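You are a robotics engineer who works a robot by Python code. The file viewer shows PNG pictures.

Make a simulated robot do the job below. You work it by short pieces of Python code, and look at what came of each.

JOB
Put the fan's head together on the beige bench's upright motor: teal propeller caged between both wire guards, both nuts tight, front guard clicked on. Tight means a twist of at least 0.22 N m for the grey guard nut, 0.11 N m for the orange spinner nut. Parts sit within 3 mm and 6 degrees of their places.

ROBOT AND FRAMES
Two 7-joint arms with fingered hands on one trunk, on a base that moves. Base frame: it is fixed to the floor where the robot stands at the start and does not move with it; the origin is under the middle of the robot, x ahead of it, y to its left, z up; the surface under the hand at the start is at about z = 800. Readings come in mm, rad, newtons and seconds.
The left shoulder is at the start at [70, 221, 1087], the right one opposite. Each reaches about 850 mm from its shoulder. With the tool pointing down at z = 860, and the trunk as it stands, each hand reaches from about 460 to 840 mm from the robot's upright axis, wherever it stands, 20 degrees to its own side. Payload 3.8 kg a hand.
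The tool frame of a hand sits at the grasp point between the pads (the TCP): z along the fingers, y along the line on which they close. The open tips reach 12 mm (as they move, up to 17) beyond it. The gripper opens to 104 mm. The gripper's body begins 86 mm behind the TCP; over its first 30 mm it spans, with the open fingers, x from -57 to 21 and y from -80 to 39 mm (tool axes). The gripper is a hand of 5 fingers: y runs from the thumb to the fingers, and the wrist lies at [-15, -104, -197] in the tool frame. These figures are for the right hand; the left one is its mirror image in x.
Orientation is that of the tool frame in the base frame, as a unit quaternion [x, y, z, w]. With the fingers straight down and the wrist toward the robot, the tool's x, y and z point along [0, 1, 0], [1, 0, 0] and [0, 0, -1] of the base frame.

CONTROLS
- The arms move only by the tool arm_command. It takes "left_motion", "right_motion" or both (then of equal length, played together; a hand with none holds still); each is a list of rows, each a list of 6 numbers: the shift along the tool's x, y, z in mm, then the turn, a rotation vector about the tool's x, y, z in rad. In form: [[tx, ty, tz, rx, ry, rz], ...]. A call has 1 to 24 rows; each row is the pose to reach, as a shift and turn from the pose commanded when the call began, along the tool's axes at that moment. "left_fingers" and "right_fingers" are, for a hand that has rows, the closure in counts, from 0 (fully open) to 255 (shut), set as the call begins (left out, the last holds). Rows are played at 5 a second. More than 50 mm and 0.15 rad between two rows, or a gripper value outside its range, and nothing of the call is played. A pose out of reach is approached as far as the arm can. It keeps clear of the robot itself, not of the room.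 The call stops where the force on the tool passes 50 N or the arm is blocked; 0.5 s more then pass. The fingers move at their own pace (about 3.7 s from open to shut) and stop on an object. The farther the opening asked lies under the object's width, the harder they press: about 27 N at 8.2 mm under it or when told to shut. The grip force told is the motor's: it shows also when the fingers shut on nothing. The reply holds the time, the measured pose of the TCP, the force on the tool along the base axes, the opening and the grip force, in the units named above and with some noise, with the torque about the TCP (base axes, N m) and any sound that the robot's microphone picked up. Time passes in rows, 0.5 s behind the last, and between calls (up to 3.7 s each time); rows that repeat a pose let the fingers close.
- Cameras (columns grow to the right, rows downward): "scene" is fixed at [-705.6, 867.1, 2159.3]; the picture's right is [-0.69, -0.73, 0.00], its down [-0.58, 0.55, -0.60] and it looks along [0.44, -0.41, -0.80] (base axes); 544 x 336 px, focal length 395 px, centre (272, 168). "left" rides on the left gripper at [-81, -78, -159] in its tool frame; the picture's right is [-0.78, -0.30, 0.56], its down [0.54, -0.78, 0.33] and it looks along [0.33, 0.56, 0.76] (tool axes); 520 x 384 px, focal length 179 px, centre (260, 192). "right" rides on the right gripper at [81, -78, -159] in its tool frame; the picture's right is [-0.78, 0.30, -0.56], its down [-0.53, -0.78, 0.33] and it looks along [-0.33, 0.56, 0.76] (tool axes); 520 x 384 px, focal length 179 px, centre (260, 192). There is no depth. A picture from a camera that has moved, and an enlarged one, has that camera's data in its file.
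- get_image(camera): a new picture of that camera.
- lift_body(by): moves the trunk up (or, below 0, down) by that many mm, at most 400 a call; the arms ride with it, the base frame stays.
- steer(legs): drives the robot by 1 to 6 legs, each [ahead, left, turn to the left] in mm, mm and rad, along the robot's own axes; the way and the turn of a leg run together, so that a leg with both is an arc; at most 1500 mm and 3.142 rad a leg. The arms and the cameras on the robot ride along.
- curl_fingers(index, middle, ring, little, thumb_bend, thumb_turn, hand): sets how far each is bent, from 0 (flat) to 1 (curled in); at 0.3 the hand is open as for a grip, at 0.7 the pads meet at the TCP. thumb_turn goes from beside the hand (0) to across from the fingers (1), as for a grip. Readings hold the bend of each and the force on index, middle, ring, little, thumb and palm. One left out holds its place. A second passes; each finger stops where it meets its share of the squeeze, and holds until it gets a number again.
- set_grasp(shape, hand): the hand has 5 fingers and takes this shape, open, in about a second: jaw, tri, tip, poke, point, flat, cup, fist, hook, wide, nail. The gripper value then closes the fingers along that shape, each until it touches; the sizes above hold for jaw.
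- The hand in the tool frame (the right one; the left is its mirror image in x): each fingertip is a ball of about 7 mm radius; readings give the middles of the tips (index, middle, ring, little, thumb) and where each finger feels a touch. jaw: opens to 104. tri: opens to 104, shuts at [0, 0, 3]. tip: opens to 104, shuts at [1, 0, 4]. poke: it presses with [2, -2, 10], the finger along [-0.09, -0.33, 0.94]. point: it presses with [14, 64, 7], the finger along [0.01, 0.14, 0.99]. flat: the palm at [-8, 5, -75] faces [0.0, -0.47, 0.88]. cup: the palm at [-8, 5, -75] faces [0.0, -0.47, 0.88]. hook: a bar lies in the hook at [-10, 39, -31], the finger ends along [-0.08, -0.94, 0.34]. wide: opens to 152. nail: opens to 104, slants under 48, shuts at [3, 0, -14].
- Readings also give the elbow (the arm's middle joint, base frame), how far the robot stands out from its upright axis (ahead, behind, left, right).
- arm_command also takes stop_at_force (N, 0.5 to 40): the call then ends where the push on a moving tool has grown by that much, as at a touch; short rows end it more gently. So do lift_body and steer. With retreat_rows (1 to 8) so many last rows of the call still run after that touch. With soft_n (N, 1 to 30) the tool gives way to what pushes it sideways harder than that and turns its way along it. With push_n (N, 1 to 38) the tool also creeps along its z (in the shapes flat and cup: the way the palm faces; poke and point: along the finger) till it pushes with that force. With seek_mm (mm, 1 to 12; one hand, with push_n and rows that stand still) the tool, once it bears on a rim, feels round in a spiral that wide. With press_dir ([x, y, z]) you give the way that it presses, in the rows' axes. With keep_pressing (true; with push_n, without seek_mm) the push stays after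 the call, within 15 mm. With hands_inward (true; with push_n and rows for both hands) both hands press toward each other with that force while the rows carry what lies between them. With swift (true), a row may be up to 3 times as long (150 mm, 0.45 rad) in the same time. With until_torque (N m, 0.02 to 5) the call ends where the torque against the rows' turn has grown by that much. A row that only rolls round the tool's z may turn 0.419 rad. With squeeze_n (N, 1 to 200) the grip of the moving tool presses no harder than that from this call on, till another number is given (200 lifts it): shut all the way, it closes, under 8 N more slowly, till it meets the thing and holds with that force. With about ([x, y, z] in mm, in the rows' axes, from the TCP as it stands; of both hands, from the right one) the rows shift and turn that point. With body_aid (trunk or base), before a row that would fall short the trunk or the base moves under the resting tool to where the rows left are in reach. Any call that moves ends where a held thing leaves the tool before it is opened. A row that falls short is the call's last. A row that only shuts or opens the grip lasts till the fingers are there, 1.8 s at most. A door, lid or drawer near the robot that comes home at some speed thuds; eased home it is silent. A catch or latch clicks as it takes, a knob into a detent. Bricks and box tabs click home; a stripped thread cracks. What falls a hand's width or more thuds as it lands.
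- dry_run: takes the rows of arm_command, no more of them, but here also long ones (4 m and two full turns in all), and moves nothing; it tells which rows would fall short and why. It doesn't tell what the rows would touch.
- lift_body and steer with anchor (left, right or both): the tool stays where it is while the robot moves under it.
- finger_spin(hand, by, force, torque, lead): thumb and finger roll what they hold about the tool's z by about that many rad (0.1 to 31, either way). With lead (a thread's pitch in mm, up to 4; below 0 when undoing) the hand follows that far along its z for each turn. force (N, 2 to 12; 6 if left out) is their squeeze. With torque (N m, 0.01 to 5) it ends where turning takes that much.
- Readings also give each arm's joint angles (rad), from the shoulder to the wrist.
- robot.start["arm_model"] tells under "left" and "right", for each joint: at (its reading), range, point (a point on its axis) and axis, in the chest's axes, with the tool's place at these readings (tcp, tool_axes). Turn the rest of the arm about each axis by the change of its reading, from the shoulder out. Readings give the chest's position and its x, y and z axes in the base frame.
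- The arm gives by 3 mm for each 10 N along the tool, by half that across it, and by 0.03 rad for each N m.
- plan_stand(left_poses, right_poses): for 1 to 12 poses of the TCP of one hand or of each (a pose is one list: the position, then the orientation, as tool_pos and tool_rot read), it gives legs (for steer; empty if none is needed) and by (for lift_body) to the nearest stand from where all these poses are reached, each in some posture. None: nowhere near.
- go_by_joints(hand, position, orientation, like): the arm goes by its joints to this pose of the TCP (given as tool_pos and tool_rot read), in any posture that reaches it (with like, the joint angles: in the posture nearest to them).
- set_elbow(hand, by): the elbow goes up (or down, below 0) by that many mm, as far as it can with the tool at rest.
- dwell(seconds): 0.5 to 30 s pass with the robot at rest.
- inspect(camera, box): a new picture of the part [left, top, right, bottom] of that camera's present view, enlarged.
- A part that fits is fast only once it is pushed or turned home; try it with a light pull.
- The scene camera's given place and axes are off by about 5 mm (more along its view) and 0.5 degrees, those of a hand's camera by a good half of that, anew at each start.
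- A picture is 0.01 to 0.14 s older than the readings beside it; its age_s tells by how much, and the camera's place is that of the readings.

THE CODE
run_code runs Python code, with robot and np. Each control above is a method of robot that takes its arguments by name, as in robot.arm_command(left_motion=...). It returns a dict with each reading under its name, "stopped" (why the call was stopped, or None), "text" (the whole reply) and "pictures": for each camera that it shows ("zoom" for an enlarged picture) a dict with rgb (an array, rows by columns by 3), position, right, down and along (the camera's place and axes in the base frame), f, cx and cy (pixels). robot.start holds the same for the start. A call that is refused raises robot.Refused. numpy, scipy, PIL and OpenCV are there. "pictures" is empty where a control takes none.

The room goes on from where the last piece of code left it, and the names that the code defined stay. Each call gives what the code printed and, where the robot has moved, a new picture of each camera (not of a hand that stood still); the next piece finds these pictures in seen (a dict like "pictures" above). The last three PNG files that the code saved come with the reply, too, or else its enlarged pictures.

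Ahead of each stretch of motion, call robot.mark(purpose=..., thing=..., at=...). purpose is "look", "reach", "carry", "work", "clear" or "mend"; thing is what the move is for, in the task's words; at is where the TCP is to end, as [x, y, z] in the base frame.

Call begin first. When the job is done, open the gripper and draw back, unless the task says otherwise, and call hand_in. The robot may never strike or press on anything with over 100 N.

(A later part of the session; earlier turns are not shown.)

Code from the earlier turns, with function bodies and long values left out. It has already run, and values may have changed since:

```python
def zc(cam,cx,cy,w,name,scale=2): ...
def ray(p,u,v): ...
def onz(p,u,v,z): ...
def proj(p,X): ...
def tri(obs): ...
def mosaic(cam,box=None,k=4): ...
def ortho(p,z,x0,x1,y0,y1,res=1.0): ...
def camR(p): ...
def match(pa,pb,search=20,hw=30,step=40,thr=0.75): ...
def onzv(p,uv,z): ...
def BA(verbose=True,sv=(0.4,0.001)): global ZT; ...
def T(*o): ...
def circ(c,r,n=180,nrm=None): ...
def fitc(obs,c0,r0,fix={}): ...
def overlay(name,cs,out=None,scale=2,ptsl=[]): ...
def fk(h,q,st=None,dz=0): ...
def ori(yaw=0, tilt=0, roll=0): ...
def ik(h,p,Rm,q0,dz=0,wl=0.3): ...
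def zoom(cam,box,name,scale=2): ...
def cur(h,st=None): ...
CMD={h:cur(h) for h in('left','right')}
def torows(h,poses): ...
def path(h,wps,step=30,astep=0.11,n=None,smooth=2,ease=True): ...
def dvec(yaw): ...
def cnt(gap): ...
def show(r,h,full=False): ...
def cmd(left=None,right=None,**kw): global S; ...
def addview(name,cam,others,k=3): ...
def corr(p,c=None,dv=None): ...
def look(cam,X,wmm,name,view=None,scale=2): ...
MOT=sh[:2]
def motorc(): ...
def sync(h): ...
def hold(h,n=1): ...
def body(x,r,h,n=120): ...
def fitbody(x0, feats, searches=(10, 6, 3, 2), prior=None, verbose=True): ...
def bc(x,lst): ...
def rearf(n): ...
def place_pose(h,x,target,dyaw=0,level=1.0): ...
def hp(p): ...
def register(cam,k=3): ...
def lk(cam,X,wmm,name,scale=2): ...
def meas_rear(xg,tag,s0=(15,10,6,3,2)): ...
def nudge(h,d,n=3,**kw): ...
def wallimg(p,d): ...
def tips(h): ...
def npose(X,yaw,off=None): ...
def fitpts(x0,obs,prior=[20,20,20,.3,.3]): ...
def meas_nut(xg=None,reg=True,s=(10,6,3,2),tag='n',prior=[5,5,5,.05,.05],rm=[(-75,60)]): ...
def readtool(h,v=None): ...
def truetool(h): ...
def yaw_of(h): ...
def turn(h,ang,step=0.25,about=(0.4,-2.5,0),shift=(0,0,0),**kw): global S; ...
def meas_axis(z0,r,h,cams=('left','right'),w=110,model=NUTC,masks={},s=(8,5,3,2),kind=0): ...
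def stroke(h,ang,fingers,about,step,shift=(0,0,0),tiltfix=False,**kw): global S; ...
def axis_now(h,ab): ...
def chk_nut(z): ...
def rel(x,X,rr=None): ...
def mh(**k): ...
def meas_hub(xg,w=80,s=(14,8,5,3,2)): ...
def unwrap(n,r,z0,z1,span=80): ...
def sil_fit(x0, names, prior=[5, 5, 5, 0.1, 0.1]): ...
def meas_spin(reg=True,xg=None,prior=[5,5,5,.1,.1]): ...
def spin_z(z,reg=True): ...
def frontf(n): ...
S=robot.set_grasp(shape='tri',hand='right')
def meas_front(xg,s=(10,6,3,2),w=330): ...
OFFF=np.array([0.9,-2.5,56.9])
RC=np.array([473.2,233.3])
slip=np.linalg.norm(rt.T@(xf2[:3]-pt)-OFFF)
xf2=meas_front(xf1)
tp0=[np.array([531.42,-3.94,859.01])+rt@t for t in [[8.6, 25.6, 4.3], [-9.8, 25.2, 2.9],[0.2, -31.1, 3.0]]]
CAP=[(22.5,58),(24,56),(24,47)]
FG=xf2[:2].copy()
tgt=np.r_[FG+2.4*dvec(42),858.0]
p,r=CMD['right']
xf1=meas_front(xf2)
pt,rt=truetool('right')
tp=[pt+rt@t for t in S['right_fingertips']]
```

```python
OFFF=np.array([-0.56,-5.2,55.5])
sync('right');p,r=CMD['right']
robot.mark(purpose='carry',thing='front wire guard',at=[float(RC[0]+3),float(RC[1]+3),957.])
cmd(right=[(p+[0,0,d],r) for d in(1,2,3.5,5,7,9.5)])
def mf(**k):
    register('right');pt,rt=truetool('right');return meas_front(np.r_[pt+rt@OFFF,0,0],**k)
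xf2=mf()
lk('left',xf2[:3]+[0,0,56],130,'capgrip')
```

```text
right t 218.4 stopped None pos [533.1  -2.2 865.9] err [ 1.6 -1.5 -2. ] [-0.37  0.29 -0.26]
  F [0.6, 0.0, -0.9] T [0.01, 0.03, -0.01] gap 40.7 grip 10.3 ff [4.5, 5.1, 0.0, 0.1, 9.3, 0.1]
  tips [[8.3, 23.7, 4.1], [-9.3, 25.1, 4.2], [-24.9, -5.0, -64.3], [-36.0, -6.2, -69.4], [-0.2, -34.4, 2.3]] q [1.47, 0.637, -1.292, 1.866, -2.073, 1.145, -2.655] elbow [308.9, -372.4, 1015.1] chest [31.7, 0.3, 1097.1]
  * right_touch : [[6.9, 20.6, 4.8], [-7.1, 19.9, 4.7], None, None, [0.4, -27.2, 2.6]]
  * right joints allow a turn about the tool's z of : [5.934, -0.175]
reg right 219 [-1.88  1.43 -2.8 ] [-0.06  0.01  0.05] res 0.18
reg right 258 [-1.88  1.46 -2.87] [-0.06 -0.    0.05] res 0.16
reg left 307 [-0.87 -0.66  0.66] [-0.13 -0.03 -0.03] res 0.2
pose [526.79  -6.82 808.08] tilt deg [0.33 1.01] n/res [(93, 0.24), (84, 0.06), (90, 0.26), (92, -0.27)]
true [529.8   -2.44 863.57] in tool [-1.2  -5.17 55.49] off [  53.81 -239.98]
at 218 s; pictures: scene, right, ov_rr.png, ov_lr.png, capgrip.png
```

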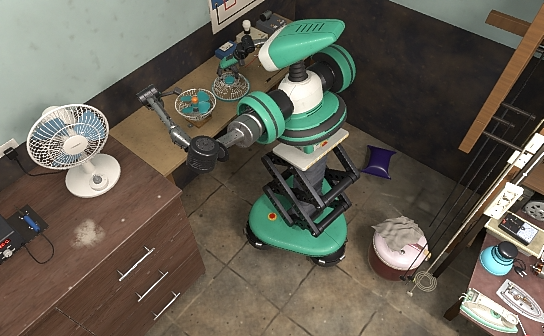

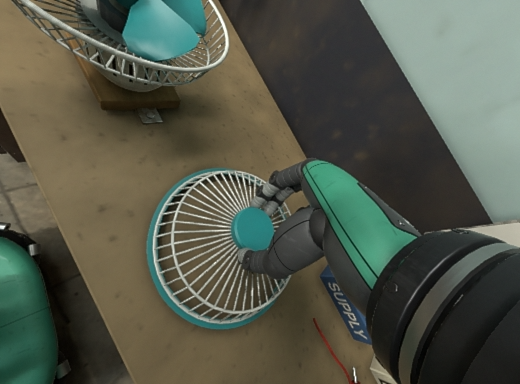

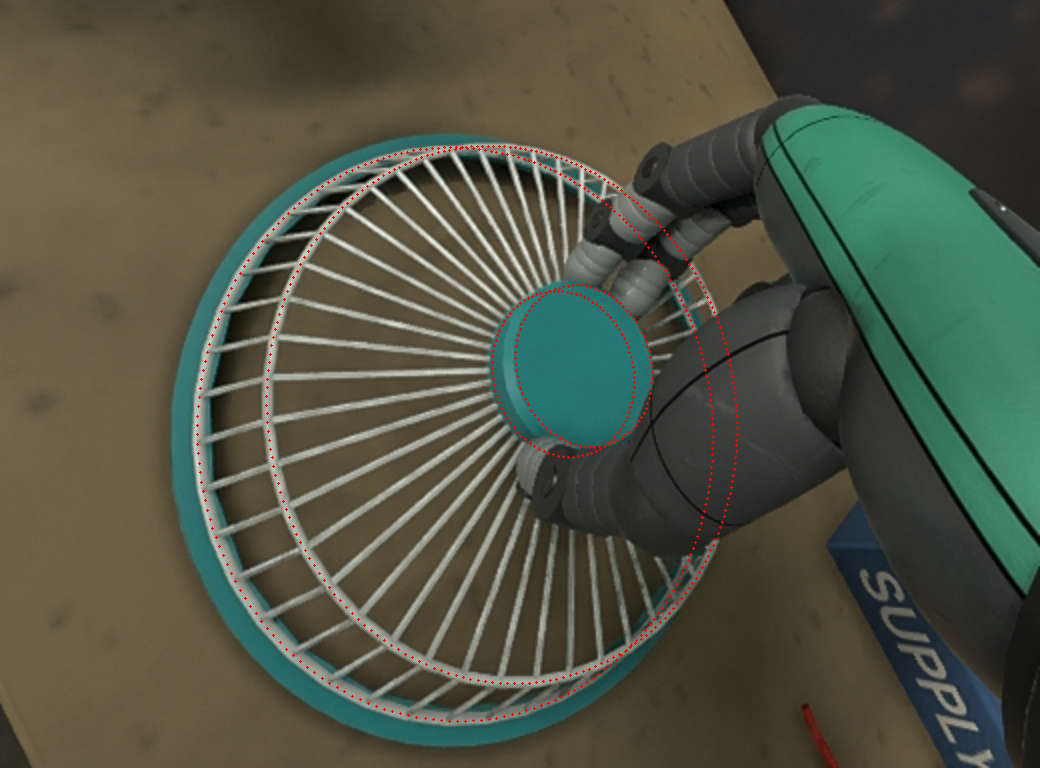

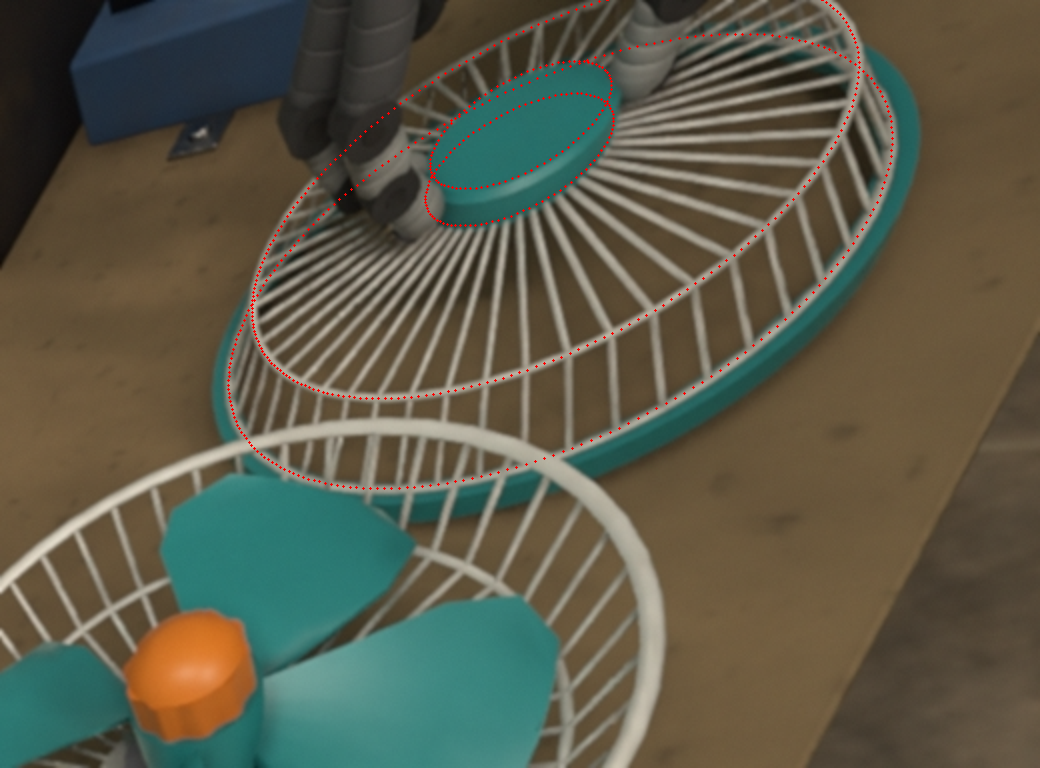

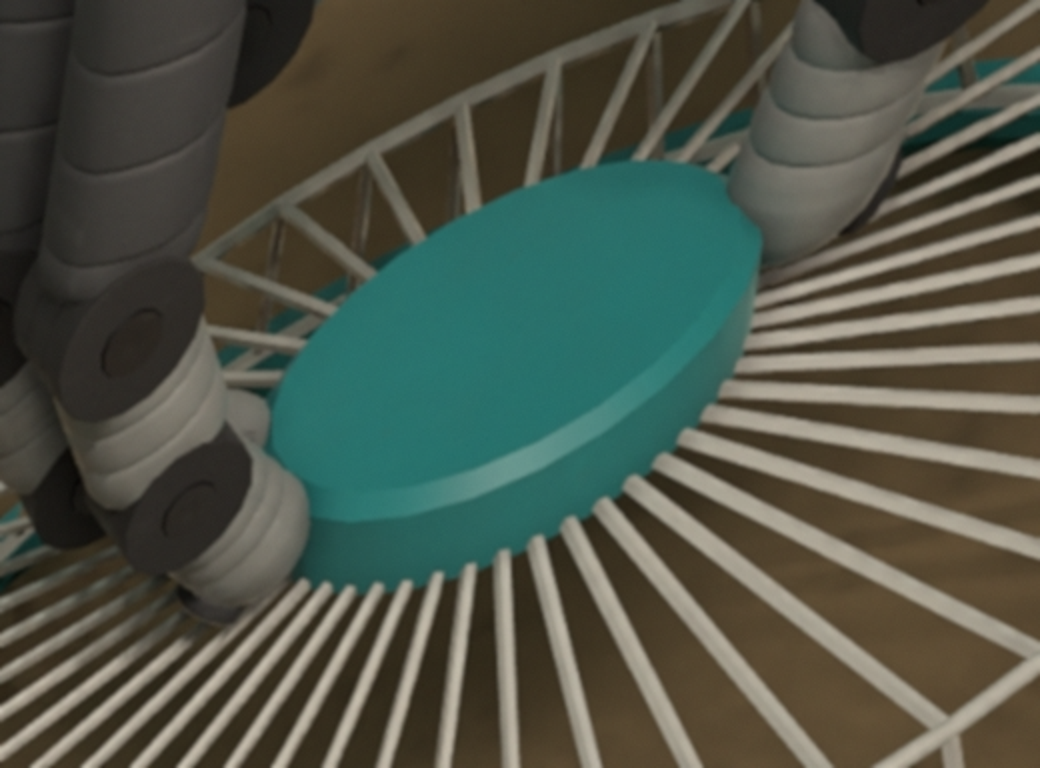

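```python
OFFF=np.array([-1.2,-5.17,55.49])
sync('right');p,r=CMD['right']
cmd(right=[(p+[0,0,d],r) for d in np.arange(1,11)*2.0])
xf2=mf();pt,rt=truetool('right');o=rt.T@(xf2[:3]-pt);print('creep',o-OFFF)
if not S['stopped'] and o[2]-OFFF[2]<0.35 and np.abs(np.degrees(xf2[3:])).max()<2.5:
    OFFF=o;sync('right');p,r=CMD['right']
    xl=xf2-[0,0,0,np.radians(0.25),0]
    pp=lambda X:place_pose('right',xl,X)
    w=[rel(xf2,[527,-5,900]),rel(xf2,[523,20,946]),pp([505,105,954]),pp(np.r_[RC+[2,-10],952]),pp(np.r_[RC,935]),pp(np.r_[RC,919])]
    cmd(right=path('right',w,n=22,smooth=2)+[pp(np.r_[RC,916]),pp(np.r_[RC,915])])
    xf3=mf()
```

```text
right t 220.7 stopped None pos [531.3  -1.5 885.3] err [-1.8  0.7 -0.6] [0. 0. 0.]
  F [-0.1, 0.0, -0.6] T [-0.01, -0.01, 0.0] gap 40.7 grip 9.5 ff [4.6, 5.1, 0.0, 0.1, 9.4, 0.0]
  tips [[8.3, 23.7, 4.1], [-9.3, 25.1, 4.2], [-24.9, -5.0, -64.3], [-36.0, -6.2, -69.4], [-0.2, -34.4, 2.3]] q [1.503, 0.634, -1.271, 1.869, -2.039, 1.18, -2.656] elbow [313.8, -371.0, 1028.0] chest [31.6, 0.3, 1097.1]
  * right_touch : [[6.8, 20.8, 4.5], [-7.5, 20.1, 3.5], None, None, [0.1, -27.6, 3.2]]
  * right joints allow a turn about the tool's z of : [5.934, -0.175]
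reg right 250 [-1.11  1.01 -0.98] [-0.01  0.01  0.06] res 0.13
reg right 245 [-1.14  1.02 -0.97] [-0.02  0.    0.06] res 0.14
reg left 300 [-0.74 -0.74  0.6 ] [-0.13 -0.01 -0.02] res 0.18
pose [526.54  -6.3  828.19] tilt deg [0.36 0.87] n/res [(93, 0.02), (84, 0.18), (73, 0.26), (77, -0.22)]
true [529.53  -1.98 883.73] in tool [-1.17 -5.15 55.53] off [  53.56 -239.47]
creep [0.03 0.02 0.04]
right t 225.8 stopped None pos [479.1 236.6 971.5] err [ 1.25 -0.63 -0.68] [-0.05 -0.   -0.  ]
  F [-0.5, -0.8, -1.2] T [0.02, -0.02, -0.03] gap 40.2 grip 10.1 ff [5.2, 5.4, 0.0, 0.0, 9.7, 0.0]
  tips [[8.3, 23.7, 4.1], [-9.1, 24.0, 4.6], [-25.1, -3.9, -64.8], [-36.0, -6.2, -69.4], [-0.2, -34.4, 2.3]] q [1.965, -0.072, -1.518, 1.41, -1.864, 1.164, -2.293] elbow [353.7, -170.6, 1141.4] chest [31.4, 0.3, 1095.8]
  * right_touch : [[6.7, 19.7, 4.1], [-7.3, 20.3, 5.8], None, None, [-0.3, -28.8, 2.7]]
  * right joints allow a turn about the tool's z of : [0.873, -0.349]
reg right 281 [-1.06 -0.12 -1.12] [-0.07  0.03  0.02] res 0.14
reg right 281 [-1.06 -0.02 -1.06] [-0.07  0.03  0.01] res 0.14
reg left 73 [-0.85 -0.99  0.63] [-0.1  -0.01 -0.02] res 0.16
pose [470.81 234.28 914.8 ] tilt deg [ 2.37 -1.44] n/res [(93, 0.24), (81, 0.04), (107, 0.23), (87, 0.02)]
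true [475.84 236.38 970.52] in tool [ 1.22 -5.77 55.68] off [-2.17  1.12]
at 226 s; pictures: scene, right, lr.png, ov_rr.png, ov_lr.png
```

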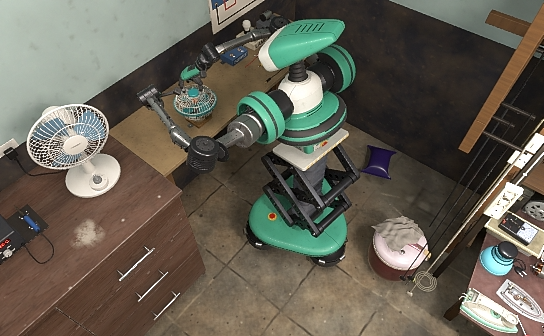

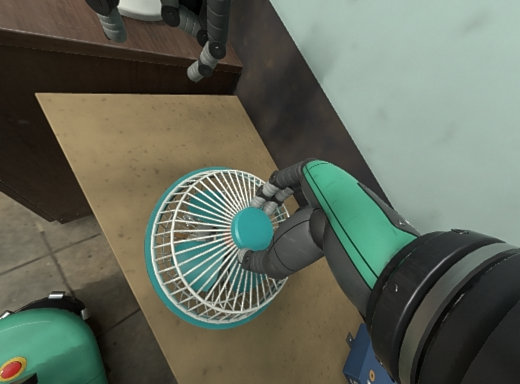

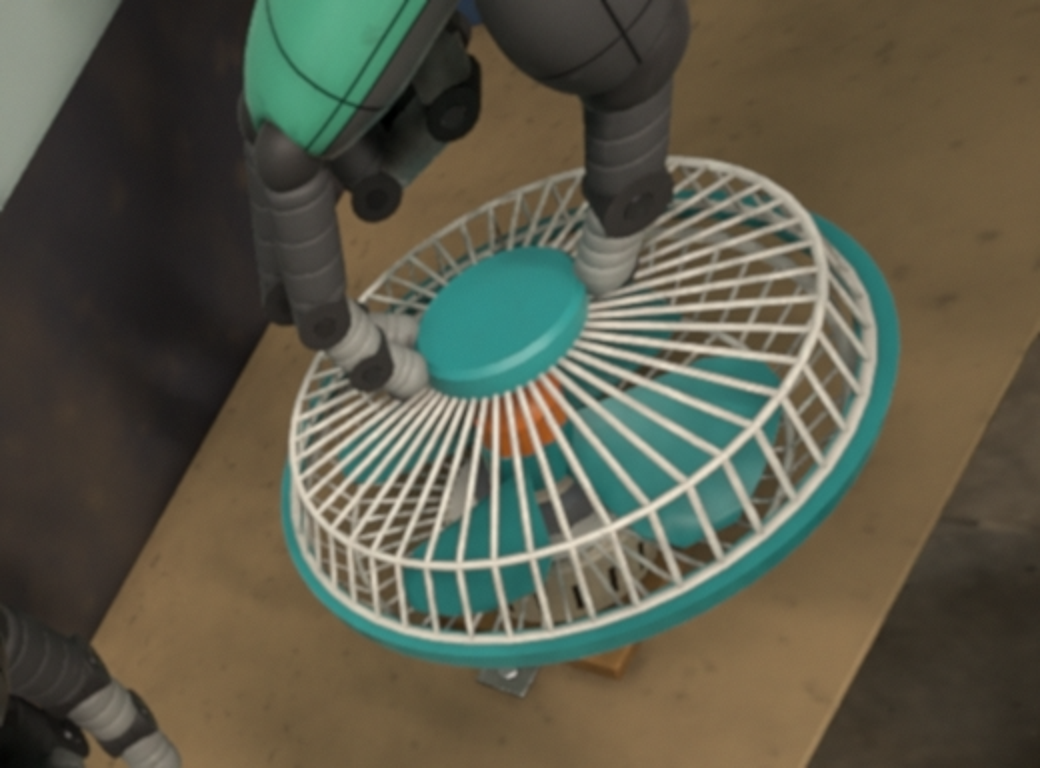

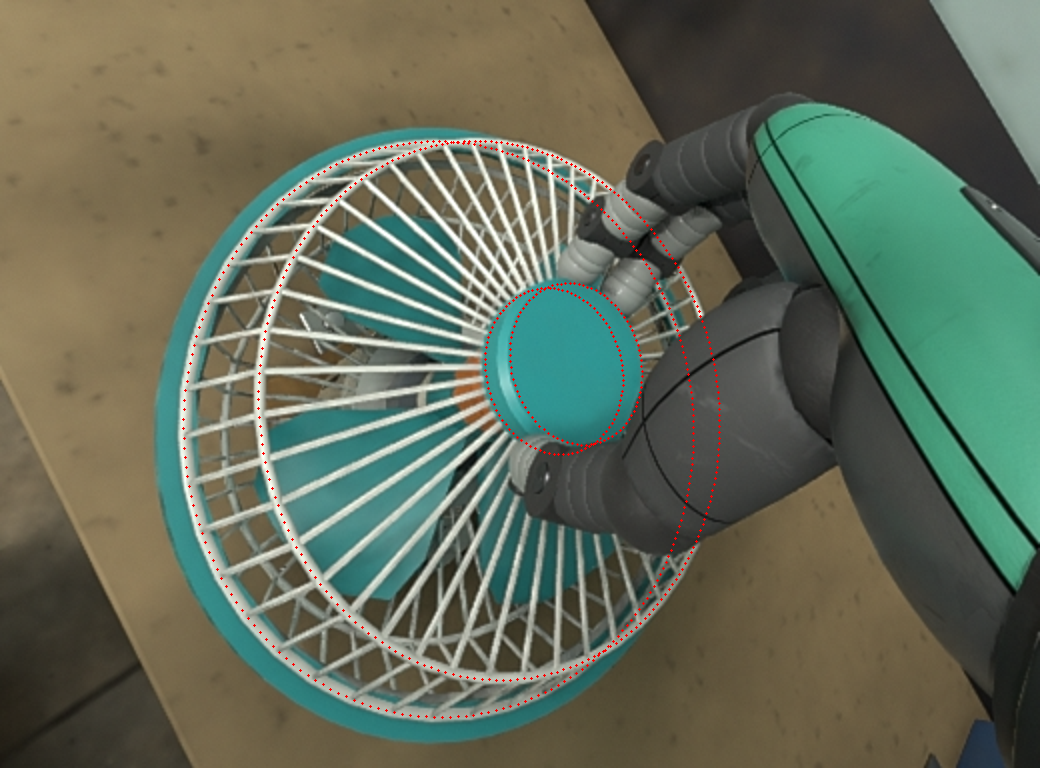

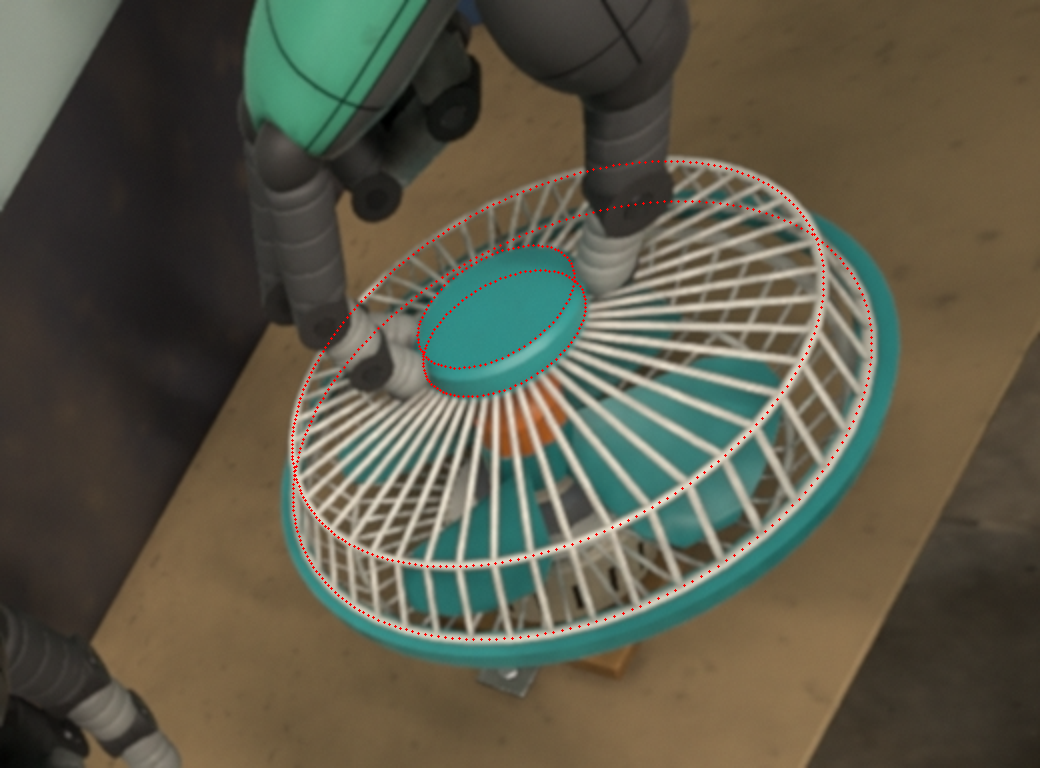

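```python
OFFF=np.array([1.2,-5.8,55.7])
sync('right');xl=xf3-[0,0,0,np.radians(0.25),0]
pp=lambda X:place_pose('right',xl,X)
cmd(right=path('right',[pp(np.r_[RC,912.5])],n=3)+[pp(np.r_[RC,z]) for z in np.arange(911,899,-1.0)],stop_at_force=3.5)
xf4=mf()
```

```text
right t 229.1 stopped stopped in row 14 (right hand): the force on the tool changed by as much as was asked; the commanded pose now lies on the row's line, as far along as the tool got pos [478.6 236.6 961.3] err [-0.79 -0.45  4.41] [ 0.15  0.07 -0.01]
  F [0.5, -0.3, -1.9] T [0.0, 0.02, 0.0] gap 40.9 grip 10.0 ff [4.8, 5.4, 0.0, 0.0, 9.9, 0.0]
  tips [[8.3, 23.7, 4.1], [-9.1, 24.0, 4.6], [-25.1, -3.9, -64.8], [-36.0, -6.2, -69.4], [-0.2, -34.4, 2.3]] q [1.967, -0.084, -1.55, 1.421, -1.904, 1.162, -2.272] elbow [353.9, -165.6, 1138.8] chest [31.6, 0.3, 1095.8]
  * right_touch : [[6.7, 19.9, 4.0], [-7.0, 19.8, 3.5], None, None, [-0.3, -28.6, 3.4]]
  * right joints allow a turn about the tool's z of : [0.873, -0.524]
  * heard : snap
  * stopped in row 14 (right hand) : the force on the tool changed by as much as was asked; the commanded pose now lies on the row's line, as far along as the tool got
reg right 302 [-0.33  1.18 -0.97] [0.01 0.08 0.03] res 0.13
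reg right 301 [-0.29  1.3  -0.94] [0.   0.08 0.02] res 0.14
reg left 62 [-0.79 -0.65  0.53] [-0.13 -0.03 -0.02] res 0.2
pose [473.57 233.02 903.85] tilt deg [ 0.26 -0.01] n/res [(93, 0.03), (85, 0.03), (107, 0.21), (94, -0.01)]
true [476.67 236.81 959.4 ] in tool [ 0.96 -5.95 55.44] off [ 0.59 -0.14]
at 229 s; pictures: scene, right, lr.png, ov_rr.png, ov_lr.png
```

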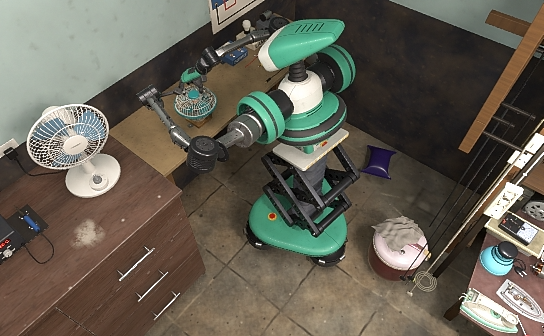

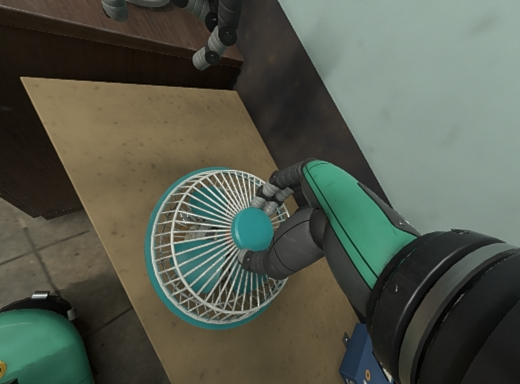

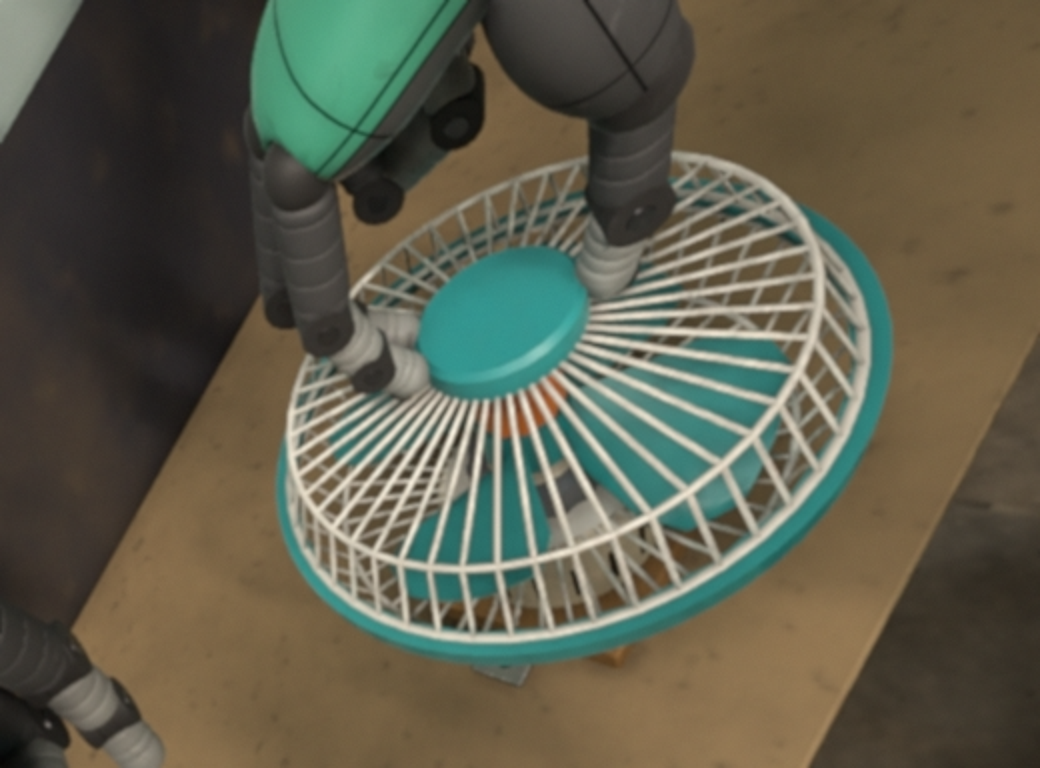

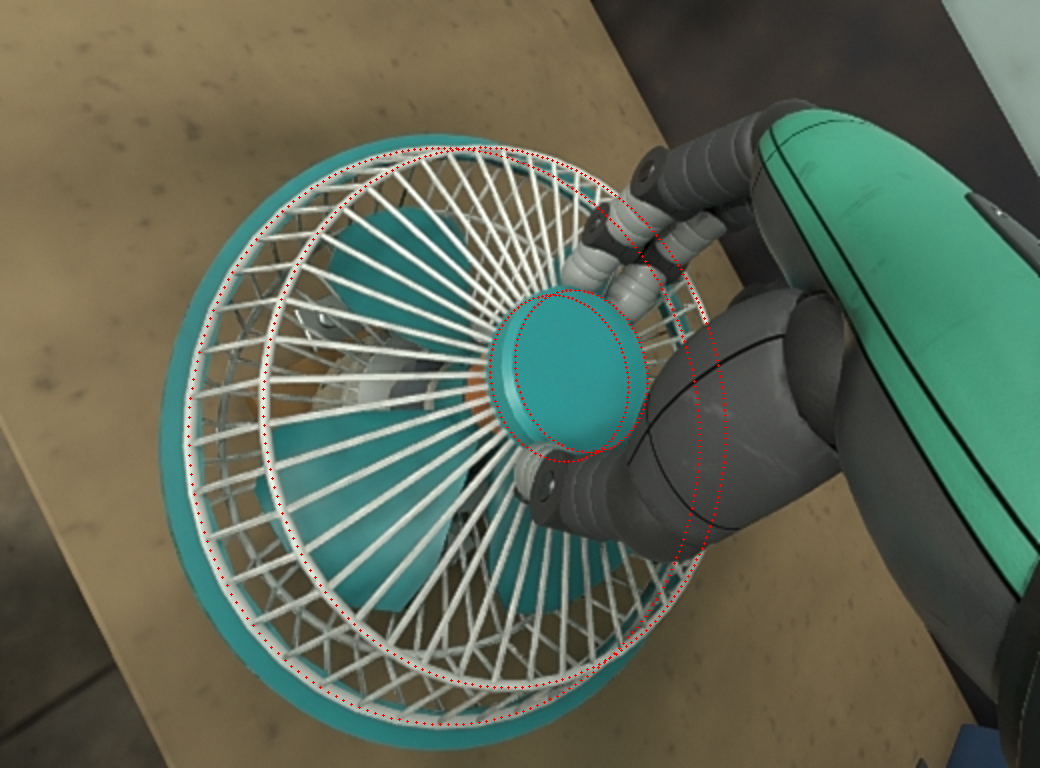

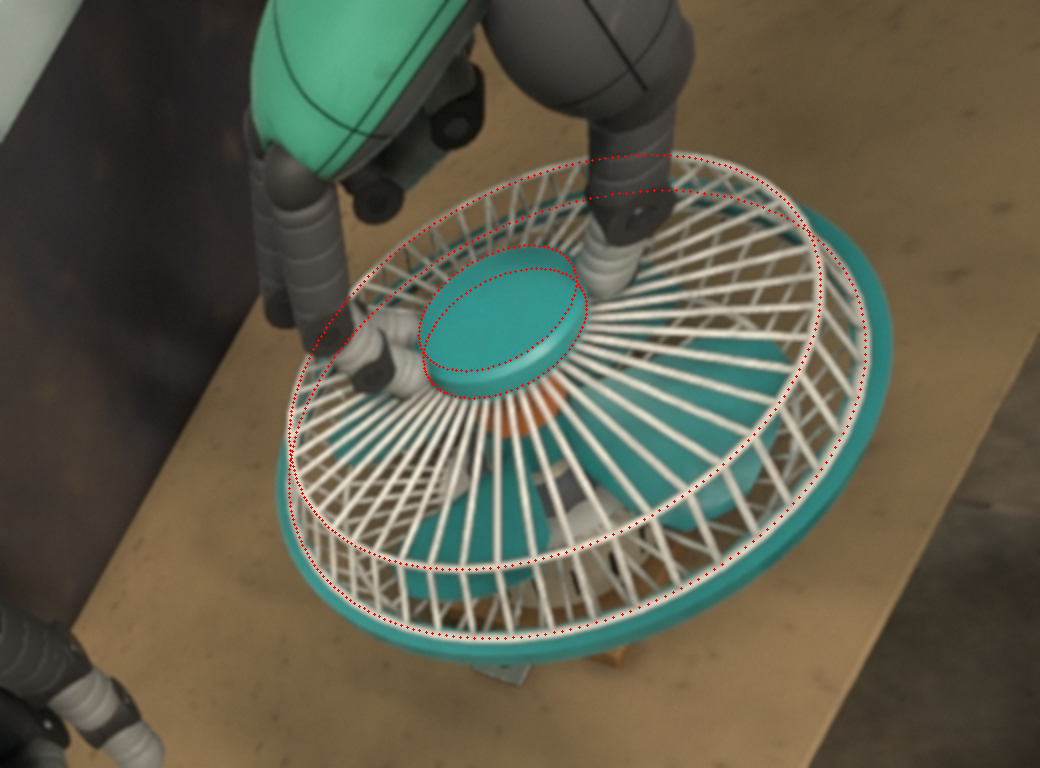

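```python
sync('right');p,r=CMD['right']
robot.mark(purpose='work',thing='front wire guard',at=[float(v) for v in p])
cmd(right=hold('right',6),push_n=15)
xf5=meas_front(xf4,s=(4,3,2))
sync('right');p,r=CMD['right']
cmd(right=[(p+[0,0,d],r) for d in(1.5,3,4.2,5.2,6.0,6.0,6.0)])
xf6=meas_front(xf5,s=(4,3,2))
```

```text
right t 230.5 stopped None pos [477.3 237.  960.4] err [-1.3  0.4 -0.9] [ 0.15  0.06 -0.15]
  F [1.8, 0.5, 12.8] T [-0.19, 0.24, -0.03] gap 41.6 grip 10.0 ff [5.5, 8.3, 0.0, 0.1, 16.9, 0.0]
  tips [[8.3, 23.7, 4.1], [-8.4, 24.0, 3.1], [-25.1, -3.9, -64.8], [-36.0, -6.2, -69.4], [-0.6, -33.8, 3.0]] q [1.963, -0.084, -1.552, 1.419, -1.906, 1.159, -2.271] elbow [355.4, -164.4, 1137.3] chest [31.0, 0.6, 1095.0]
  * left_mean force : [0.33, 0.04, 0.18]
  * right_mean force : [0.88, 0.48, 11.92]
  * right_touch : [[7.4, 20.3, 3.5], [-6.2, 20.9, 5.5], None, None, [0.8, -32.9, 7.1]]
  * right joints allow a turn about the tool's z of : [0.873, -0.524]
reg right 280 [-0.72  1.32 -0.25] [-0.03  0.09  0.1 ] res 0.13
reg left 63 [-0.67 -0.02  0.27] [-0.   -0.08 -0.02] res 0.22
pose [473.52 232.87 903.83] tilt deg [0.26 0.03] n/res [(92, 0.22), (84, 0.14), (105, 0.04), (93, -0.03)]
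true [476.54 236.73 958.66] in tool [ 0.7  -6.05 54.72] off [ 0.54 -0.29]
right t 232.0 stopped None pos [477.2 236.9 960.6] err [-0.1 -0.1 -5.8] [-0.    0.    0.15]
  F [0.8, 2.0, 3.2] T [-0.06, 0.09, -0.02] gap 41.7 grip 10.0 ff [5.5, 6.5, 0.0, 0.0, 11.0, 0.0]
  tips [[8.3, 23.7, 4.1], [-8.7, 24.5, 3.7], [-25.1, -3.9, -64.8], [-36.0, -6.2, -69.4], [-0.6, -33.8, 3.0]] q [1.967, -0.082, -1.552, 1.424, -1.906, 1.159, -2.269] elbow [354.4, -169.3, 1140.6] chest [31.8, -0.2, 1094.9]
  * left_mean force : [-0.16, 0.04, -0.11]
  * right_mean force : [1.3, 1.03, 4.04]
  * right_touch : [[6.6, 19.2, 4.5], [-6.5, 19.9, 3.7], None, None, [0.7, -31.1, 5.1]]
  * right joints allow a turn about the tool's z of : [0.873, -0.524]
reg right 287 [-0.75  1.49 -0.27] [-0.05  0.09  0.08] res 0.14
reg left 66 [-0.62 -0.02  0.32] [ 0.   -0.08 -0.02] res 0.21
pose [473.48 233.   903.94] tilt deg [ 0.28 -0.01] n/res [(93, 0.21), (86, 0.03), (106, 0.12), (93, -0.02)]
true [476.5  236.79 958.87] in tool [ 0.86 -6.06 54.81] off [ 0.5  -0.16]
at 232 s; pictures: scene, lr.png, ov_rr.png, ov_lr.png
```

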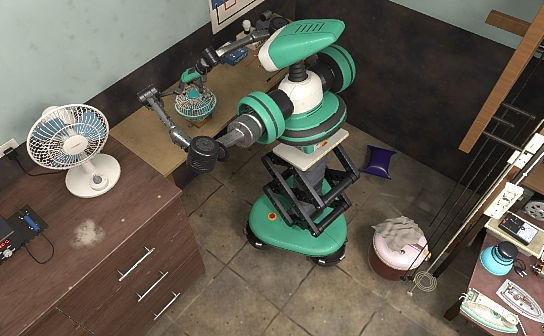

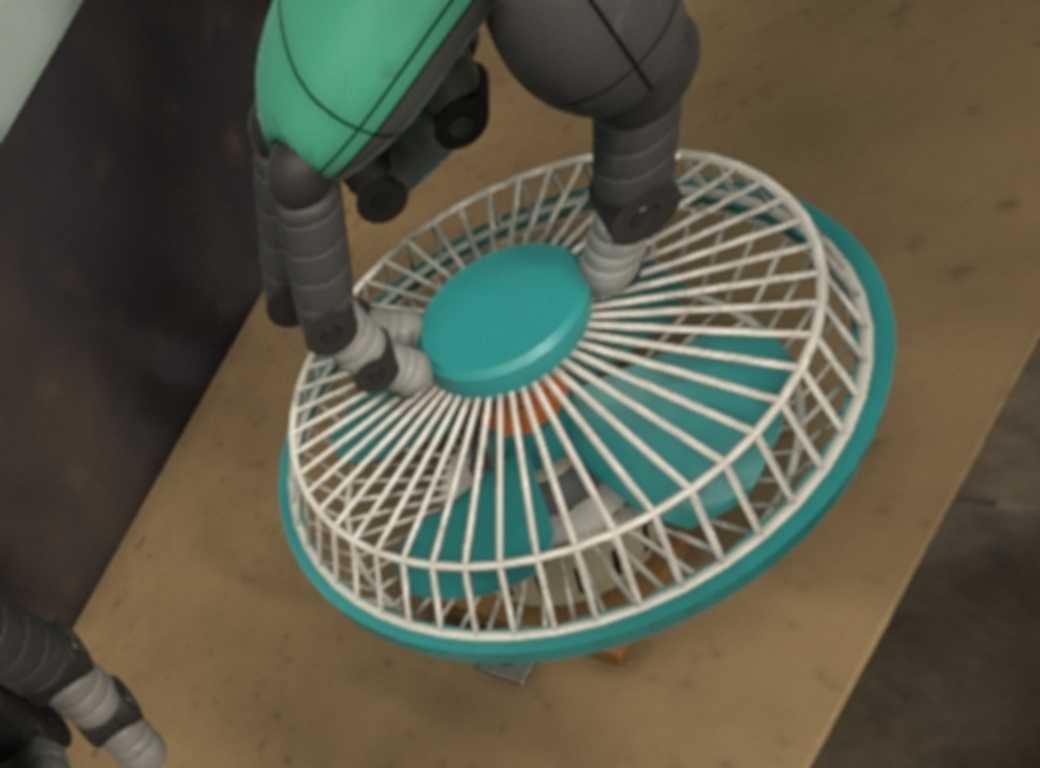

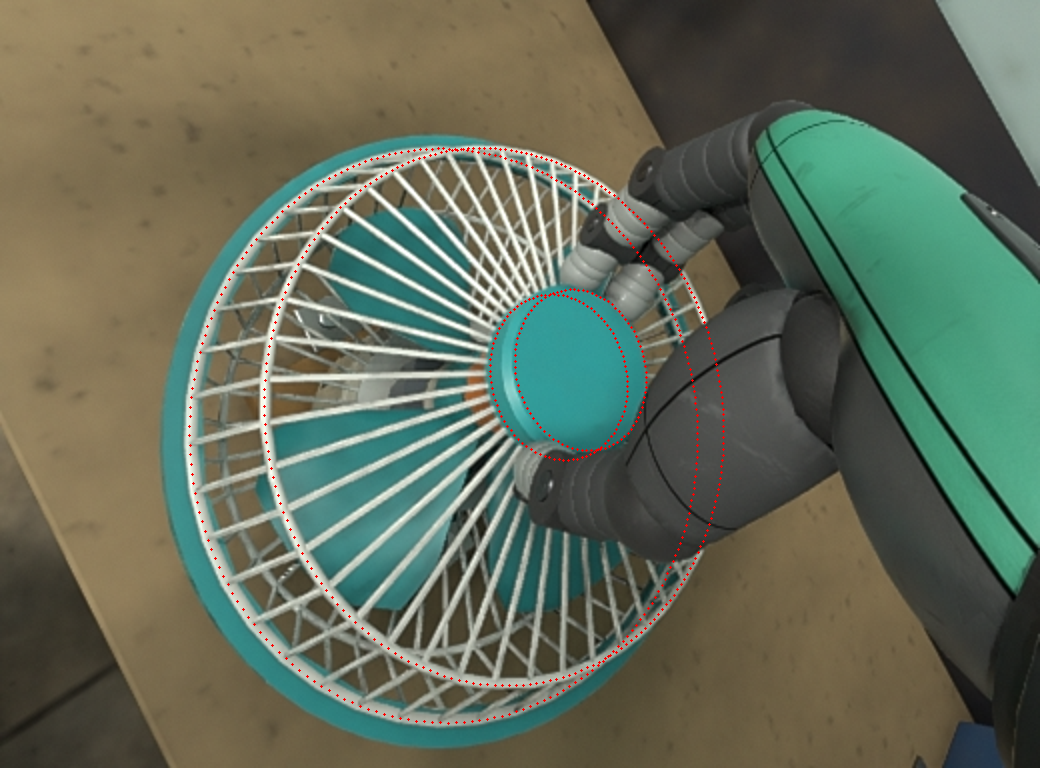

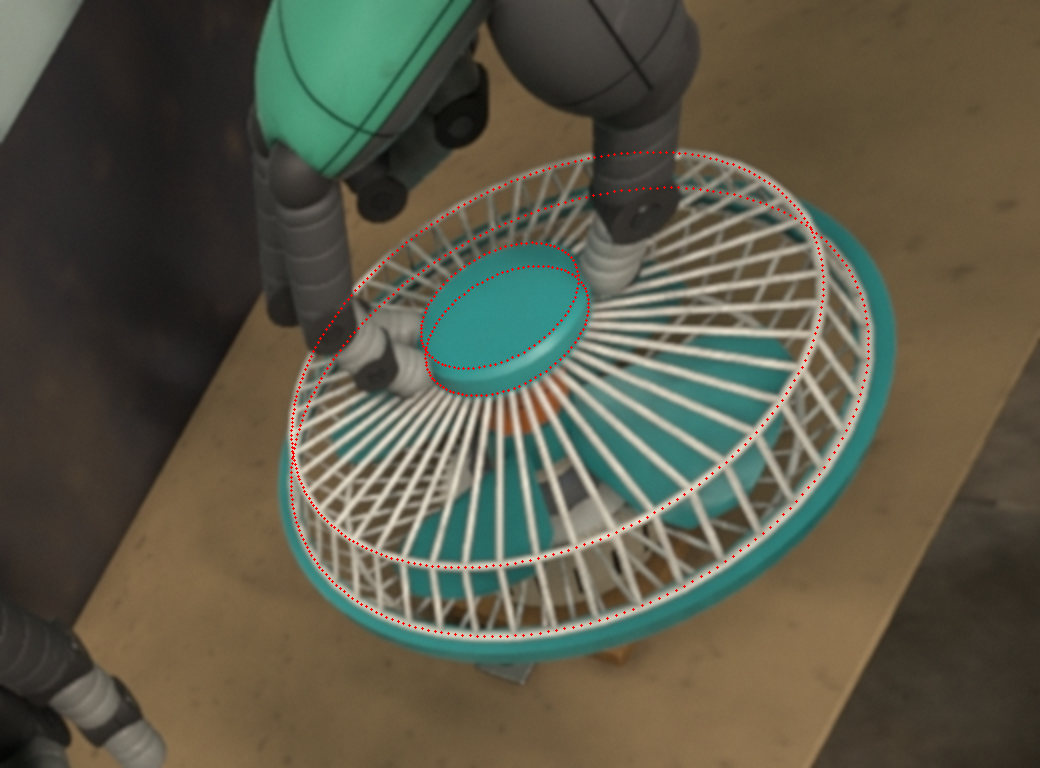

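```python
sync('right');p,r=CMD['right']
cmd(right=[(p+[0,0,d],r) for d in(1.2,2.4,3.5,4.5,4.5,4.5,4.5)])
xf6=meas_front(xf5,s=(6,4,3,2))
```

```text
right t 233.5 stopped None pos [479.  236.2 961.1] err [ 1.8 -0.7 -4. ] [-0.15 -0.06 -0.  ]
  F [-0.2, -1.2, -3.1] T [-0.04, 0.01, 0.01] gap 41.4 grip 9.8 ff [4.8, 4.4, 0.0, 0.1, 9.6, 0.0]
  tips [[8.3, 23.7, 4.1], [-8.7, 24.5, 3.7], [-25.1, -3.9, -64.8], [-36.0, -6.2, -69.4], [-0.4, -33.8, 2.6]] q [1.969, -0.082, -1.55, 1.422, -1.904, 1.161, -2.272] elbow [352.3, -170.0, 1141.7] chest [32.1, -0.2, 1094.8]
  * left_mean force : [-0.09, -0.05, -0.24]
  * right_mean force : [-0.22, -0.44, -3.53]
  * right_touch : [[7.0, 18.7, 4.3], [-6.8, 19.6, 4.0], None, None, [0.5, -28.8, 2.9]]
  * right joints allow a turn about the tool's z of : [0.873, -0.524]
reg right 293 [-0.59  0.15 -1.22] [-0.05  0.05  0.06] res 0.13
reg left 75 [ 0.04 -1.52 -0.24] [ 0.01 -0.14  0.05] res 0.25
pose [473.54 232.97 903.83] tilt deg [0.24 0.03] n/res [(93, 0.04), (85, 0.04), (106, 0.05), (94, -0.11)]
true [476.71 236.62 959.48] in tool [ 1.13 -6.   55.52] off [ 0.57 -0.19]
at 234 s; pictures: scene, lr.png, ov_rr.png, ov_lr.png
```

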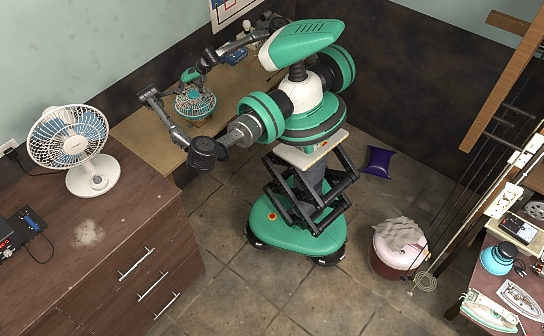

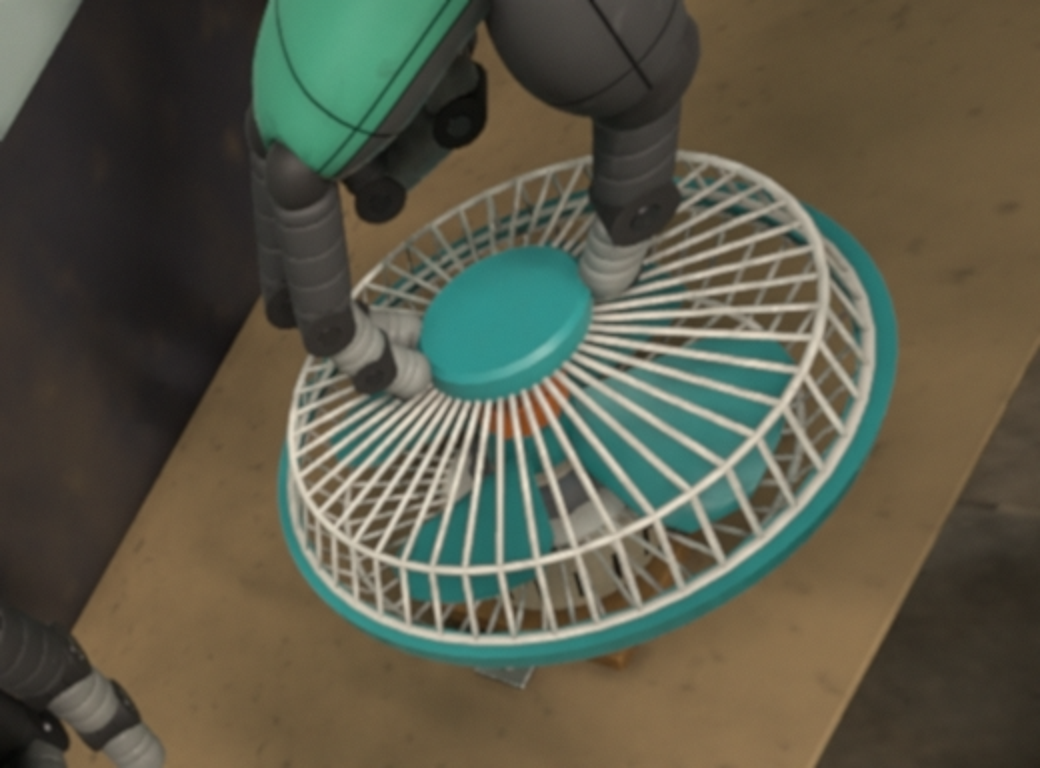

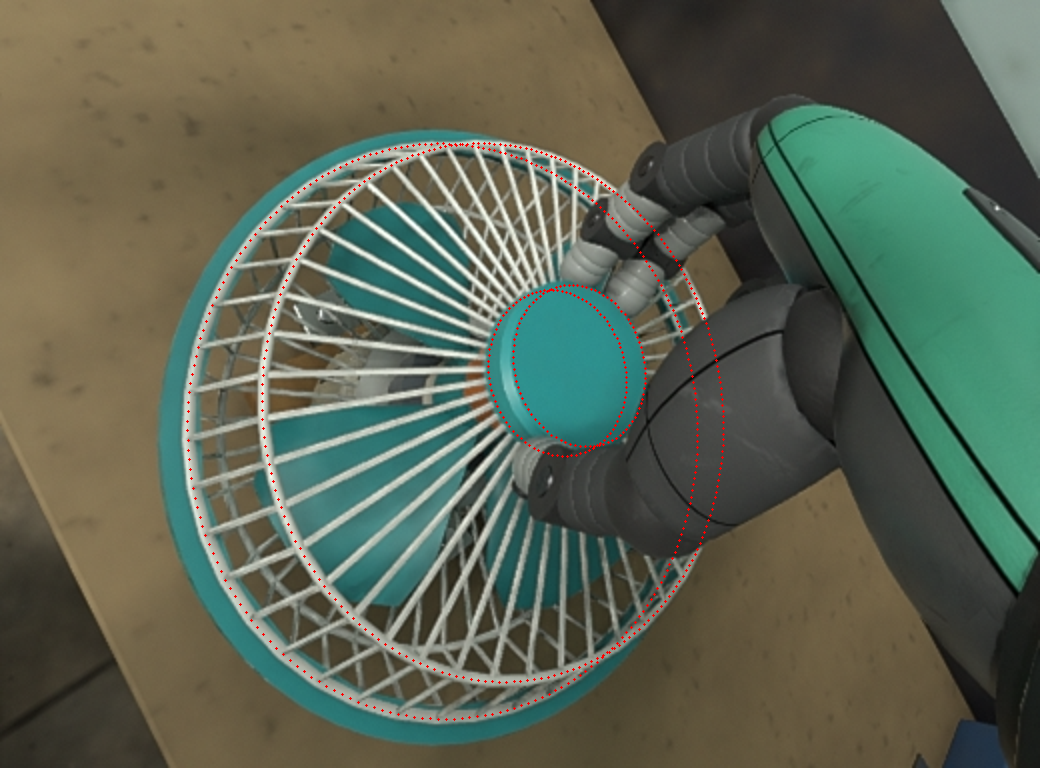

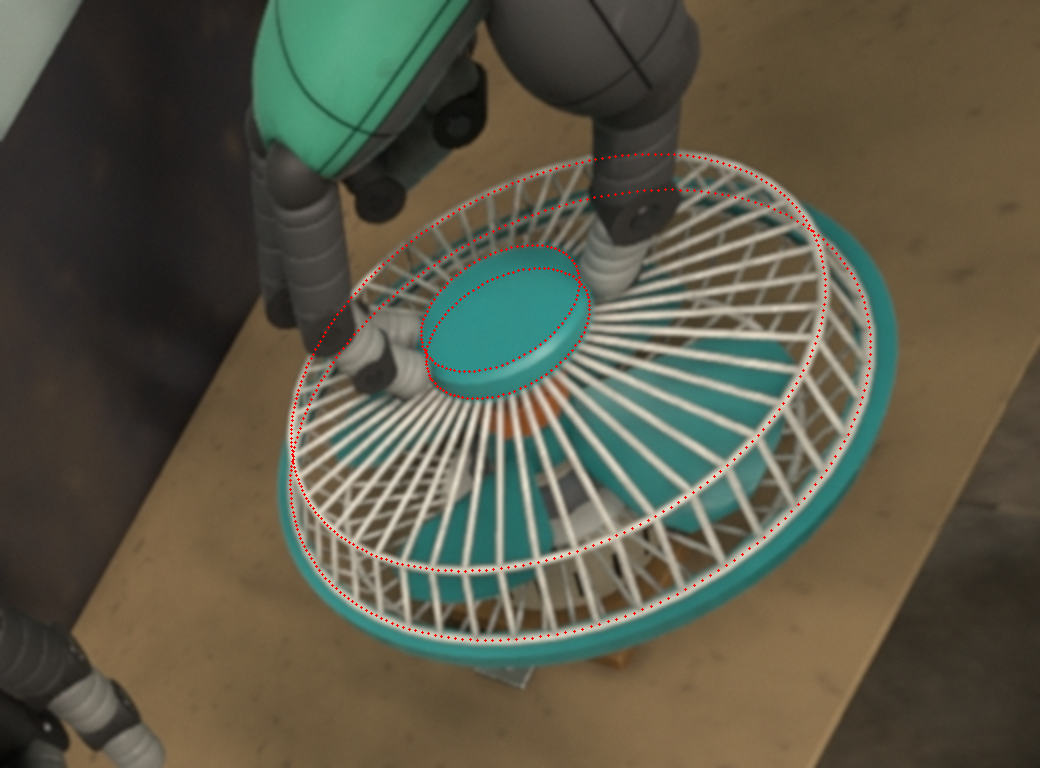

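```python
sync('right');p,r=CMD['right']
robot.mark(purpose='clear',thing='front wire guard',at=[510.,50.,1030.])
cmd(right=hold('right',2)+path('right',[(p+[0,0,40],r),(np.array([490,170,1025.]),ori(40)),(np.array([510,50,1030.]),ori(35))],step=24,smooth=1),right_fingers=0)
xf7=meas_front(xf6,s=(6,4,3,2))
lk('right',np.r_[MOT,900],340,'fin_r');lk('left',np.r_[MOT,915],340,'fin_l');zoom('scene',[10,15,300,194],'fin_s')
```

```text
right t 238.1 stopped None pos [ 509.6   51.7 1031.6] err [-0.4  1.7  1.6] [-0.06 -0.36  0.08]
  F [0.0, 1.0, 0.1] T [-0.01, 0.04, 0.01] gap 98.0 grip 0.1 ff [0.2, 0.0, 0.1, 0.0, 0.0, 0.0]
  tips [[8.8, 57.8, 2.9], [-7.9, 59.3, 3.9], [-24.7, -7.2, -54.9], [-36.9, -8.4, -61.6], [0.3, -60.4, 1.7]] q [2.042, 0.469, -1.445, 1.778, -1.73, 1.276, -2.382] elbow [335.3, -327.4, 1159.4] chest [31.9, -0.3, 1095.0]
  * right joints allow a turn about the tool's z of : [2.269, -0.349]
reg right 471 [-0.45 -0.99 -1.45] [ 0.07 -0.13  0.02] res 0.12
reg left 241 [ 0.24 -1.93 -0.1 ] [ 0.02 -0.11  0.04] res 0.17
pose [473.49 233.14 903.96] tilt deg [0.39 0.18] n/res [(120, -0.01), (96, 0.25), (117, 0.25), (98, 0.02)]
true [ 508.15   50.65 1030.79] in tool [169.61  76.89 126.13] off [ 0.52 -0.02]
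at 238 s; pictures: scene, right, fin_r.png, fin_l.png, fin_s.png
```

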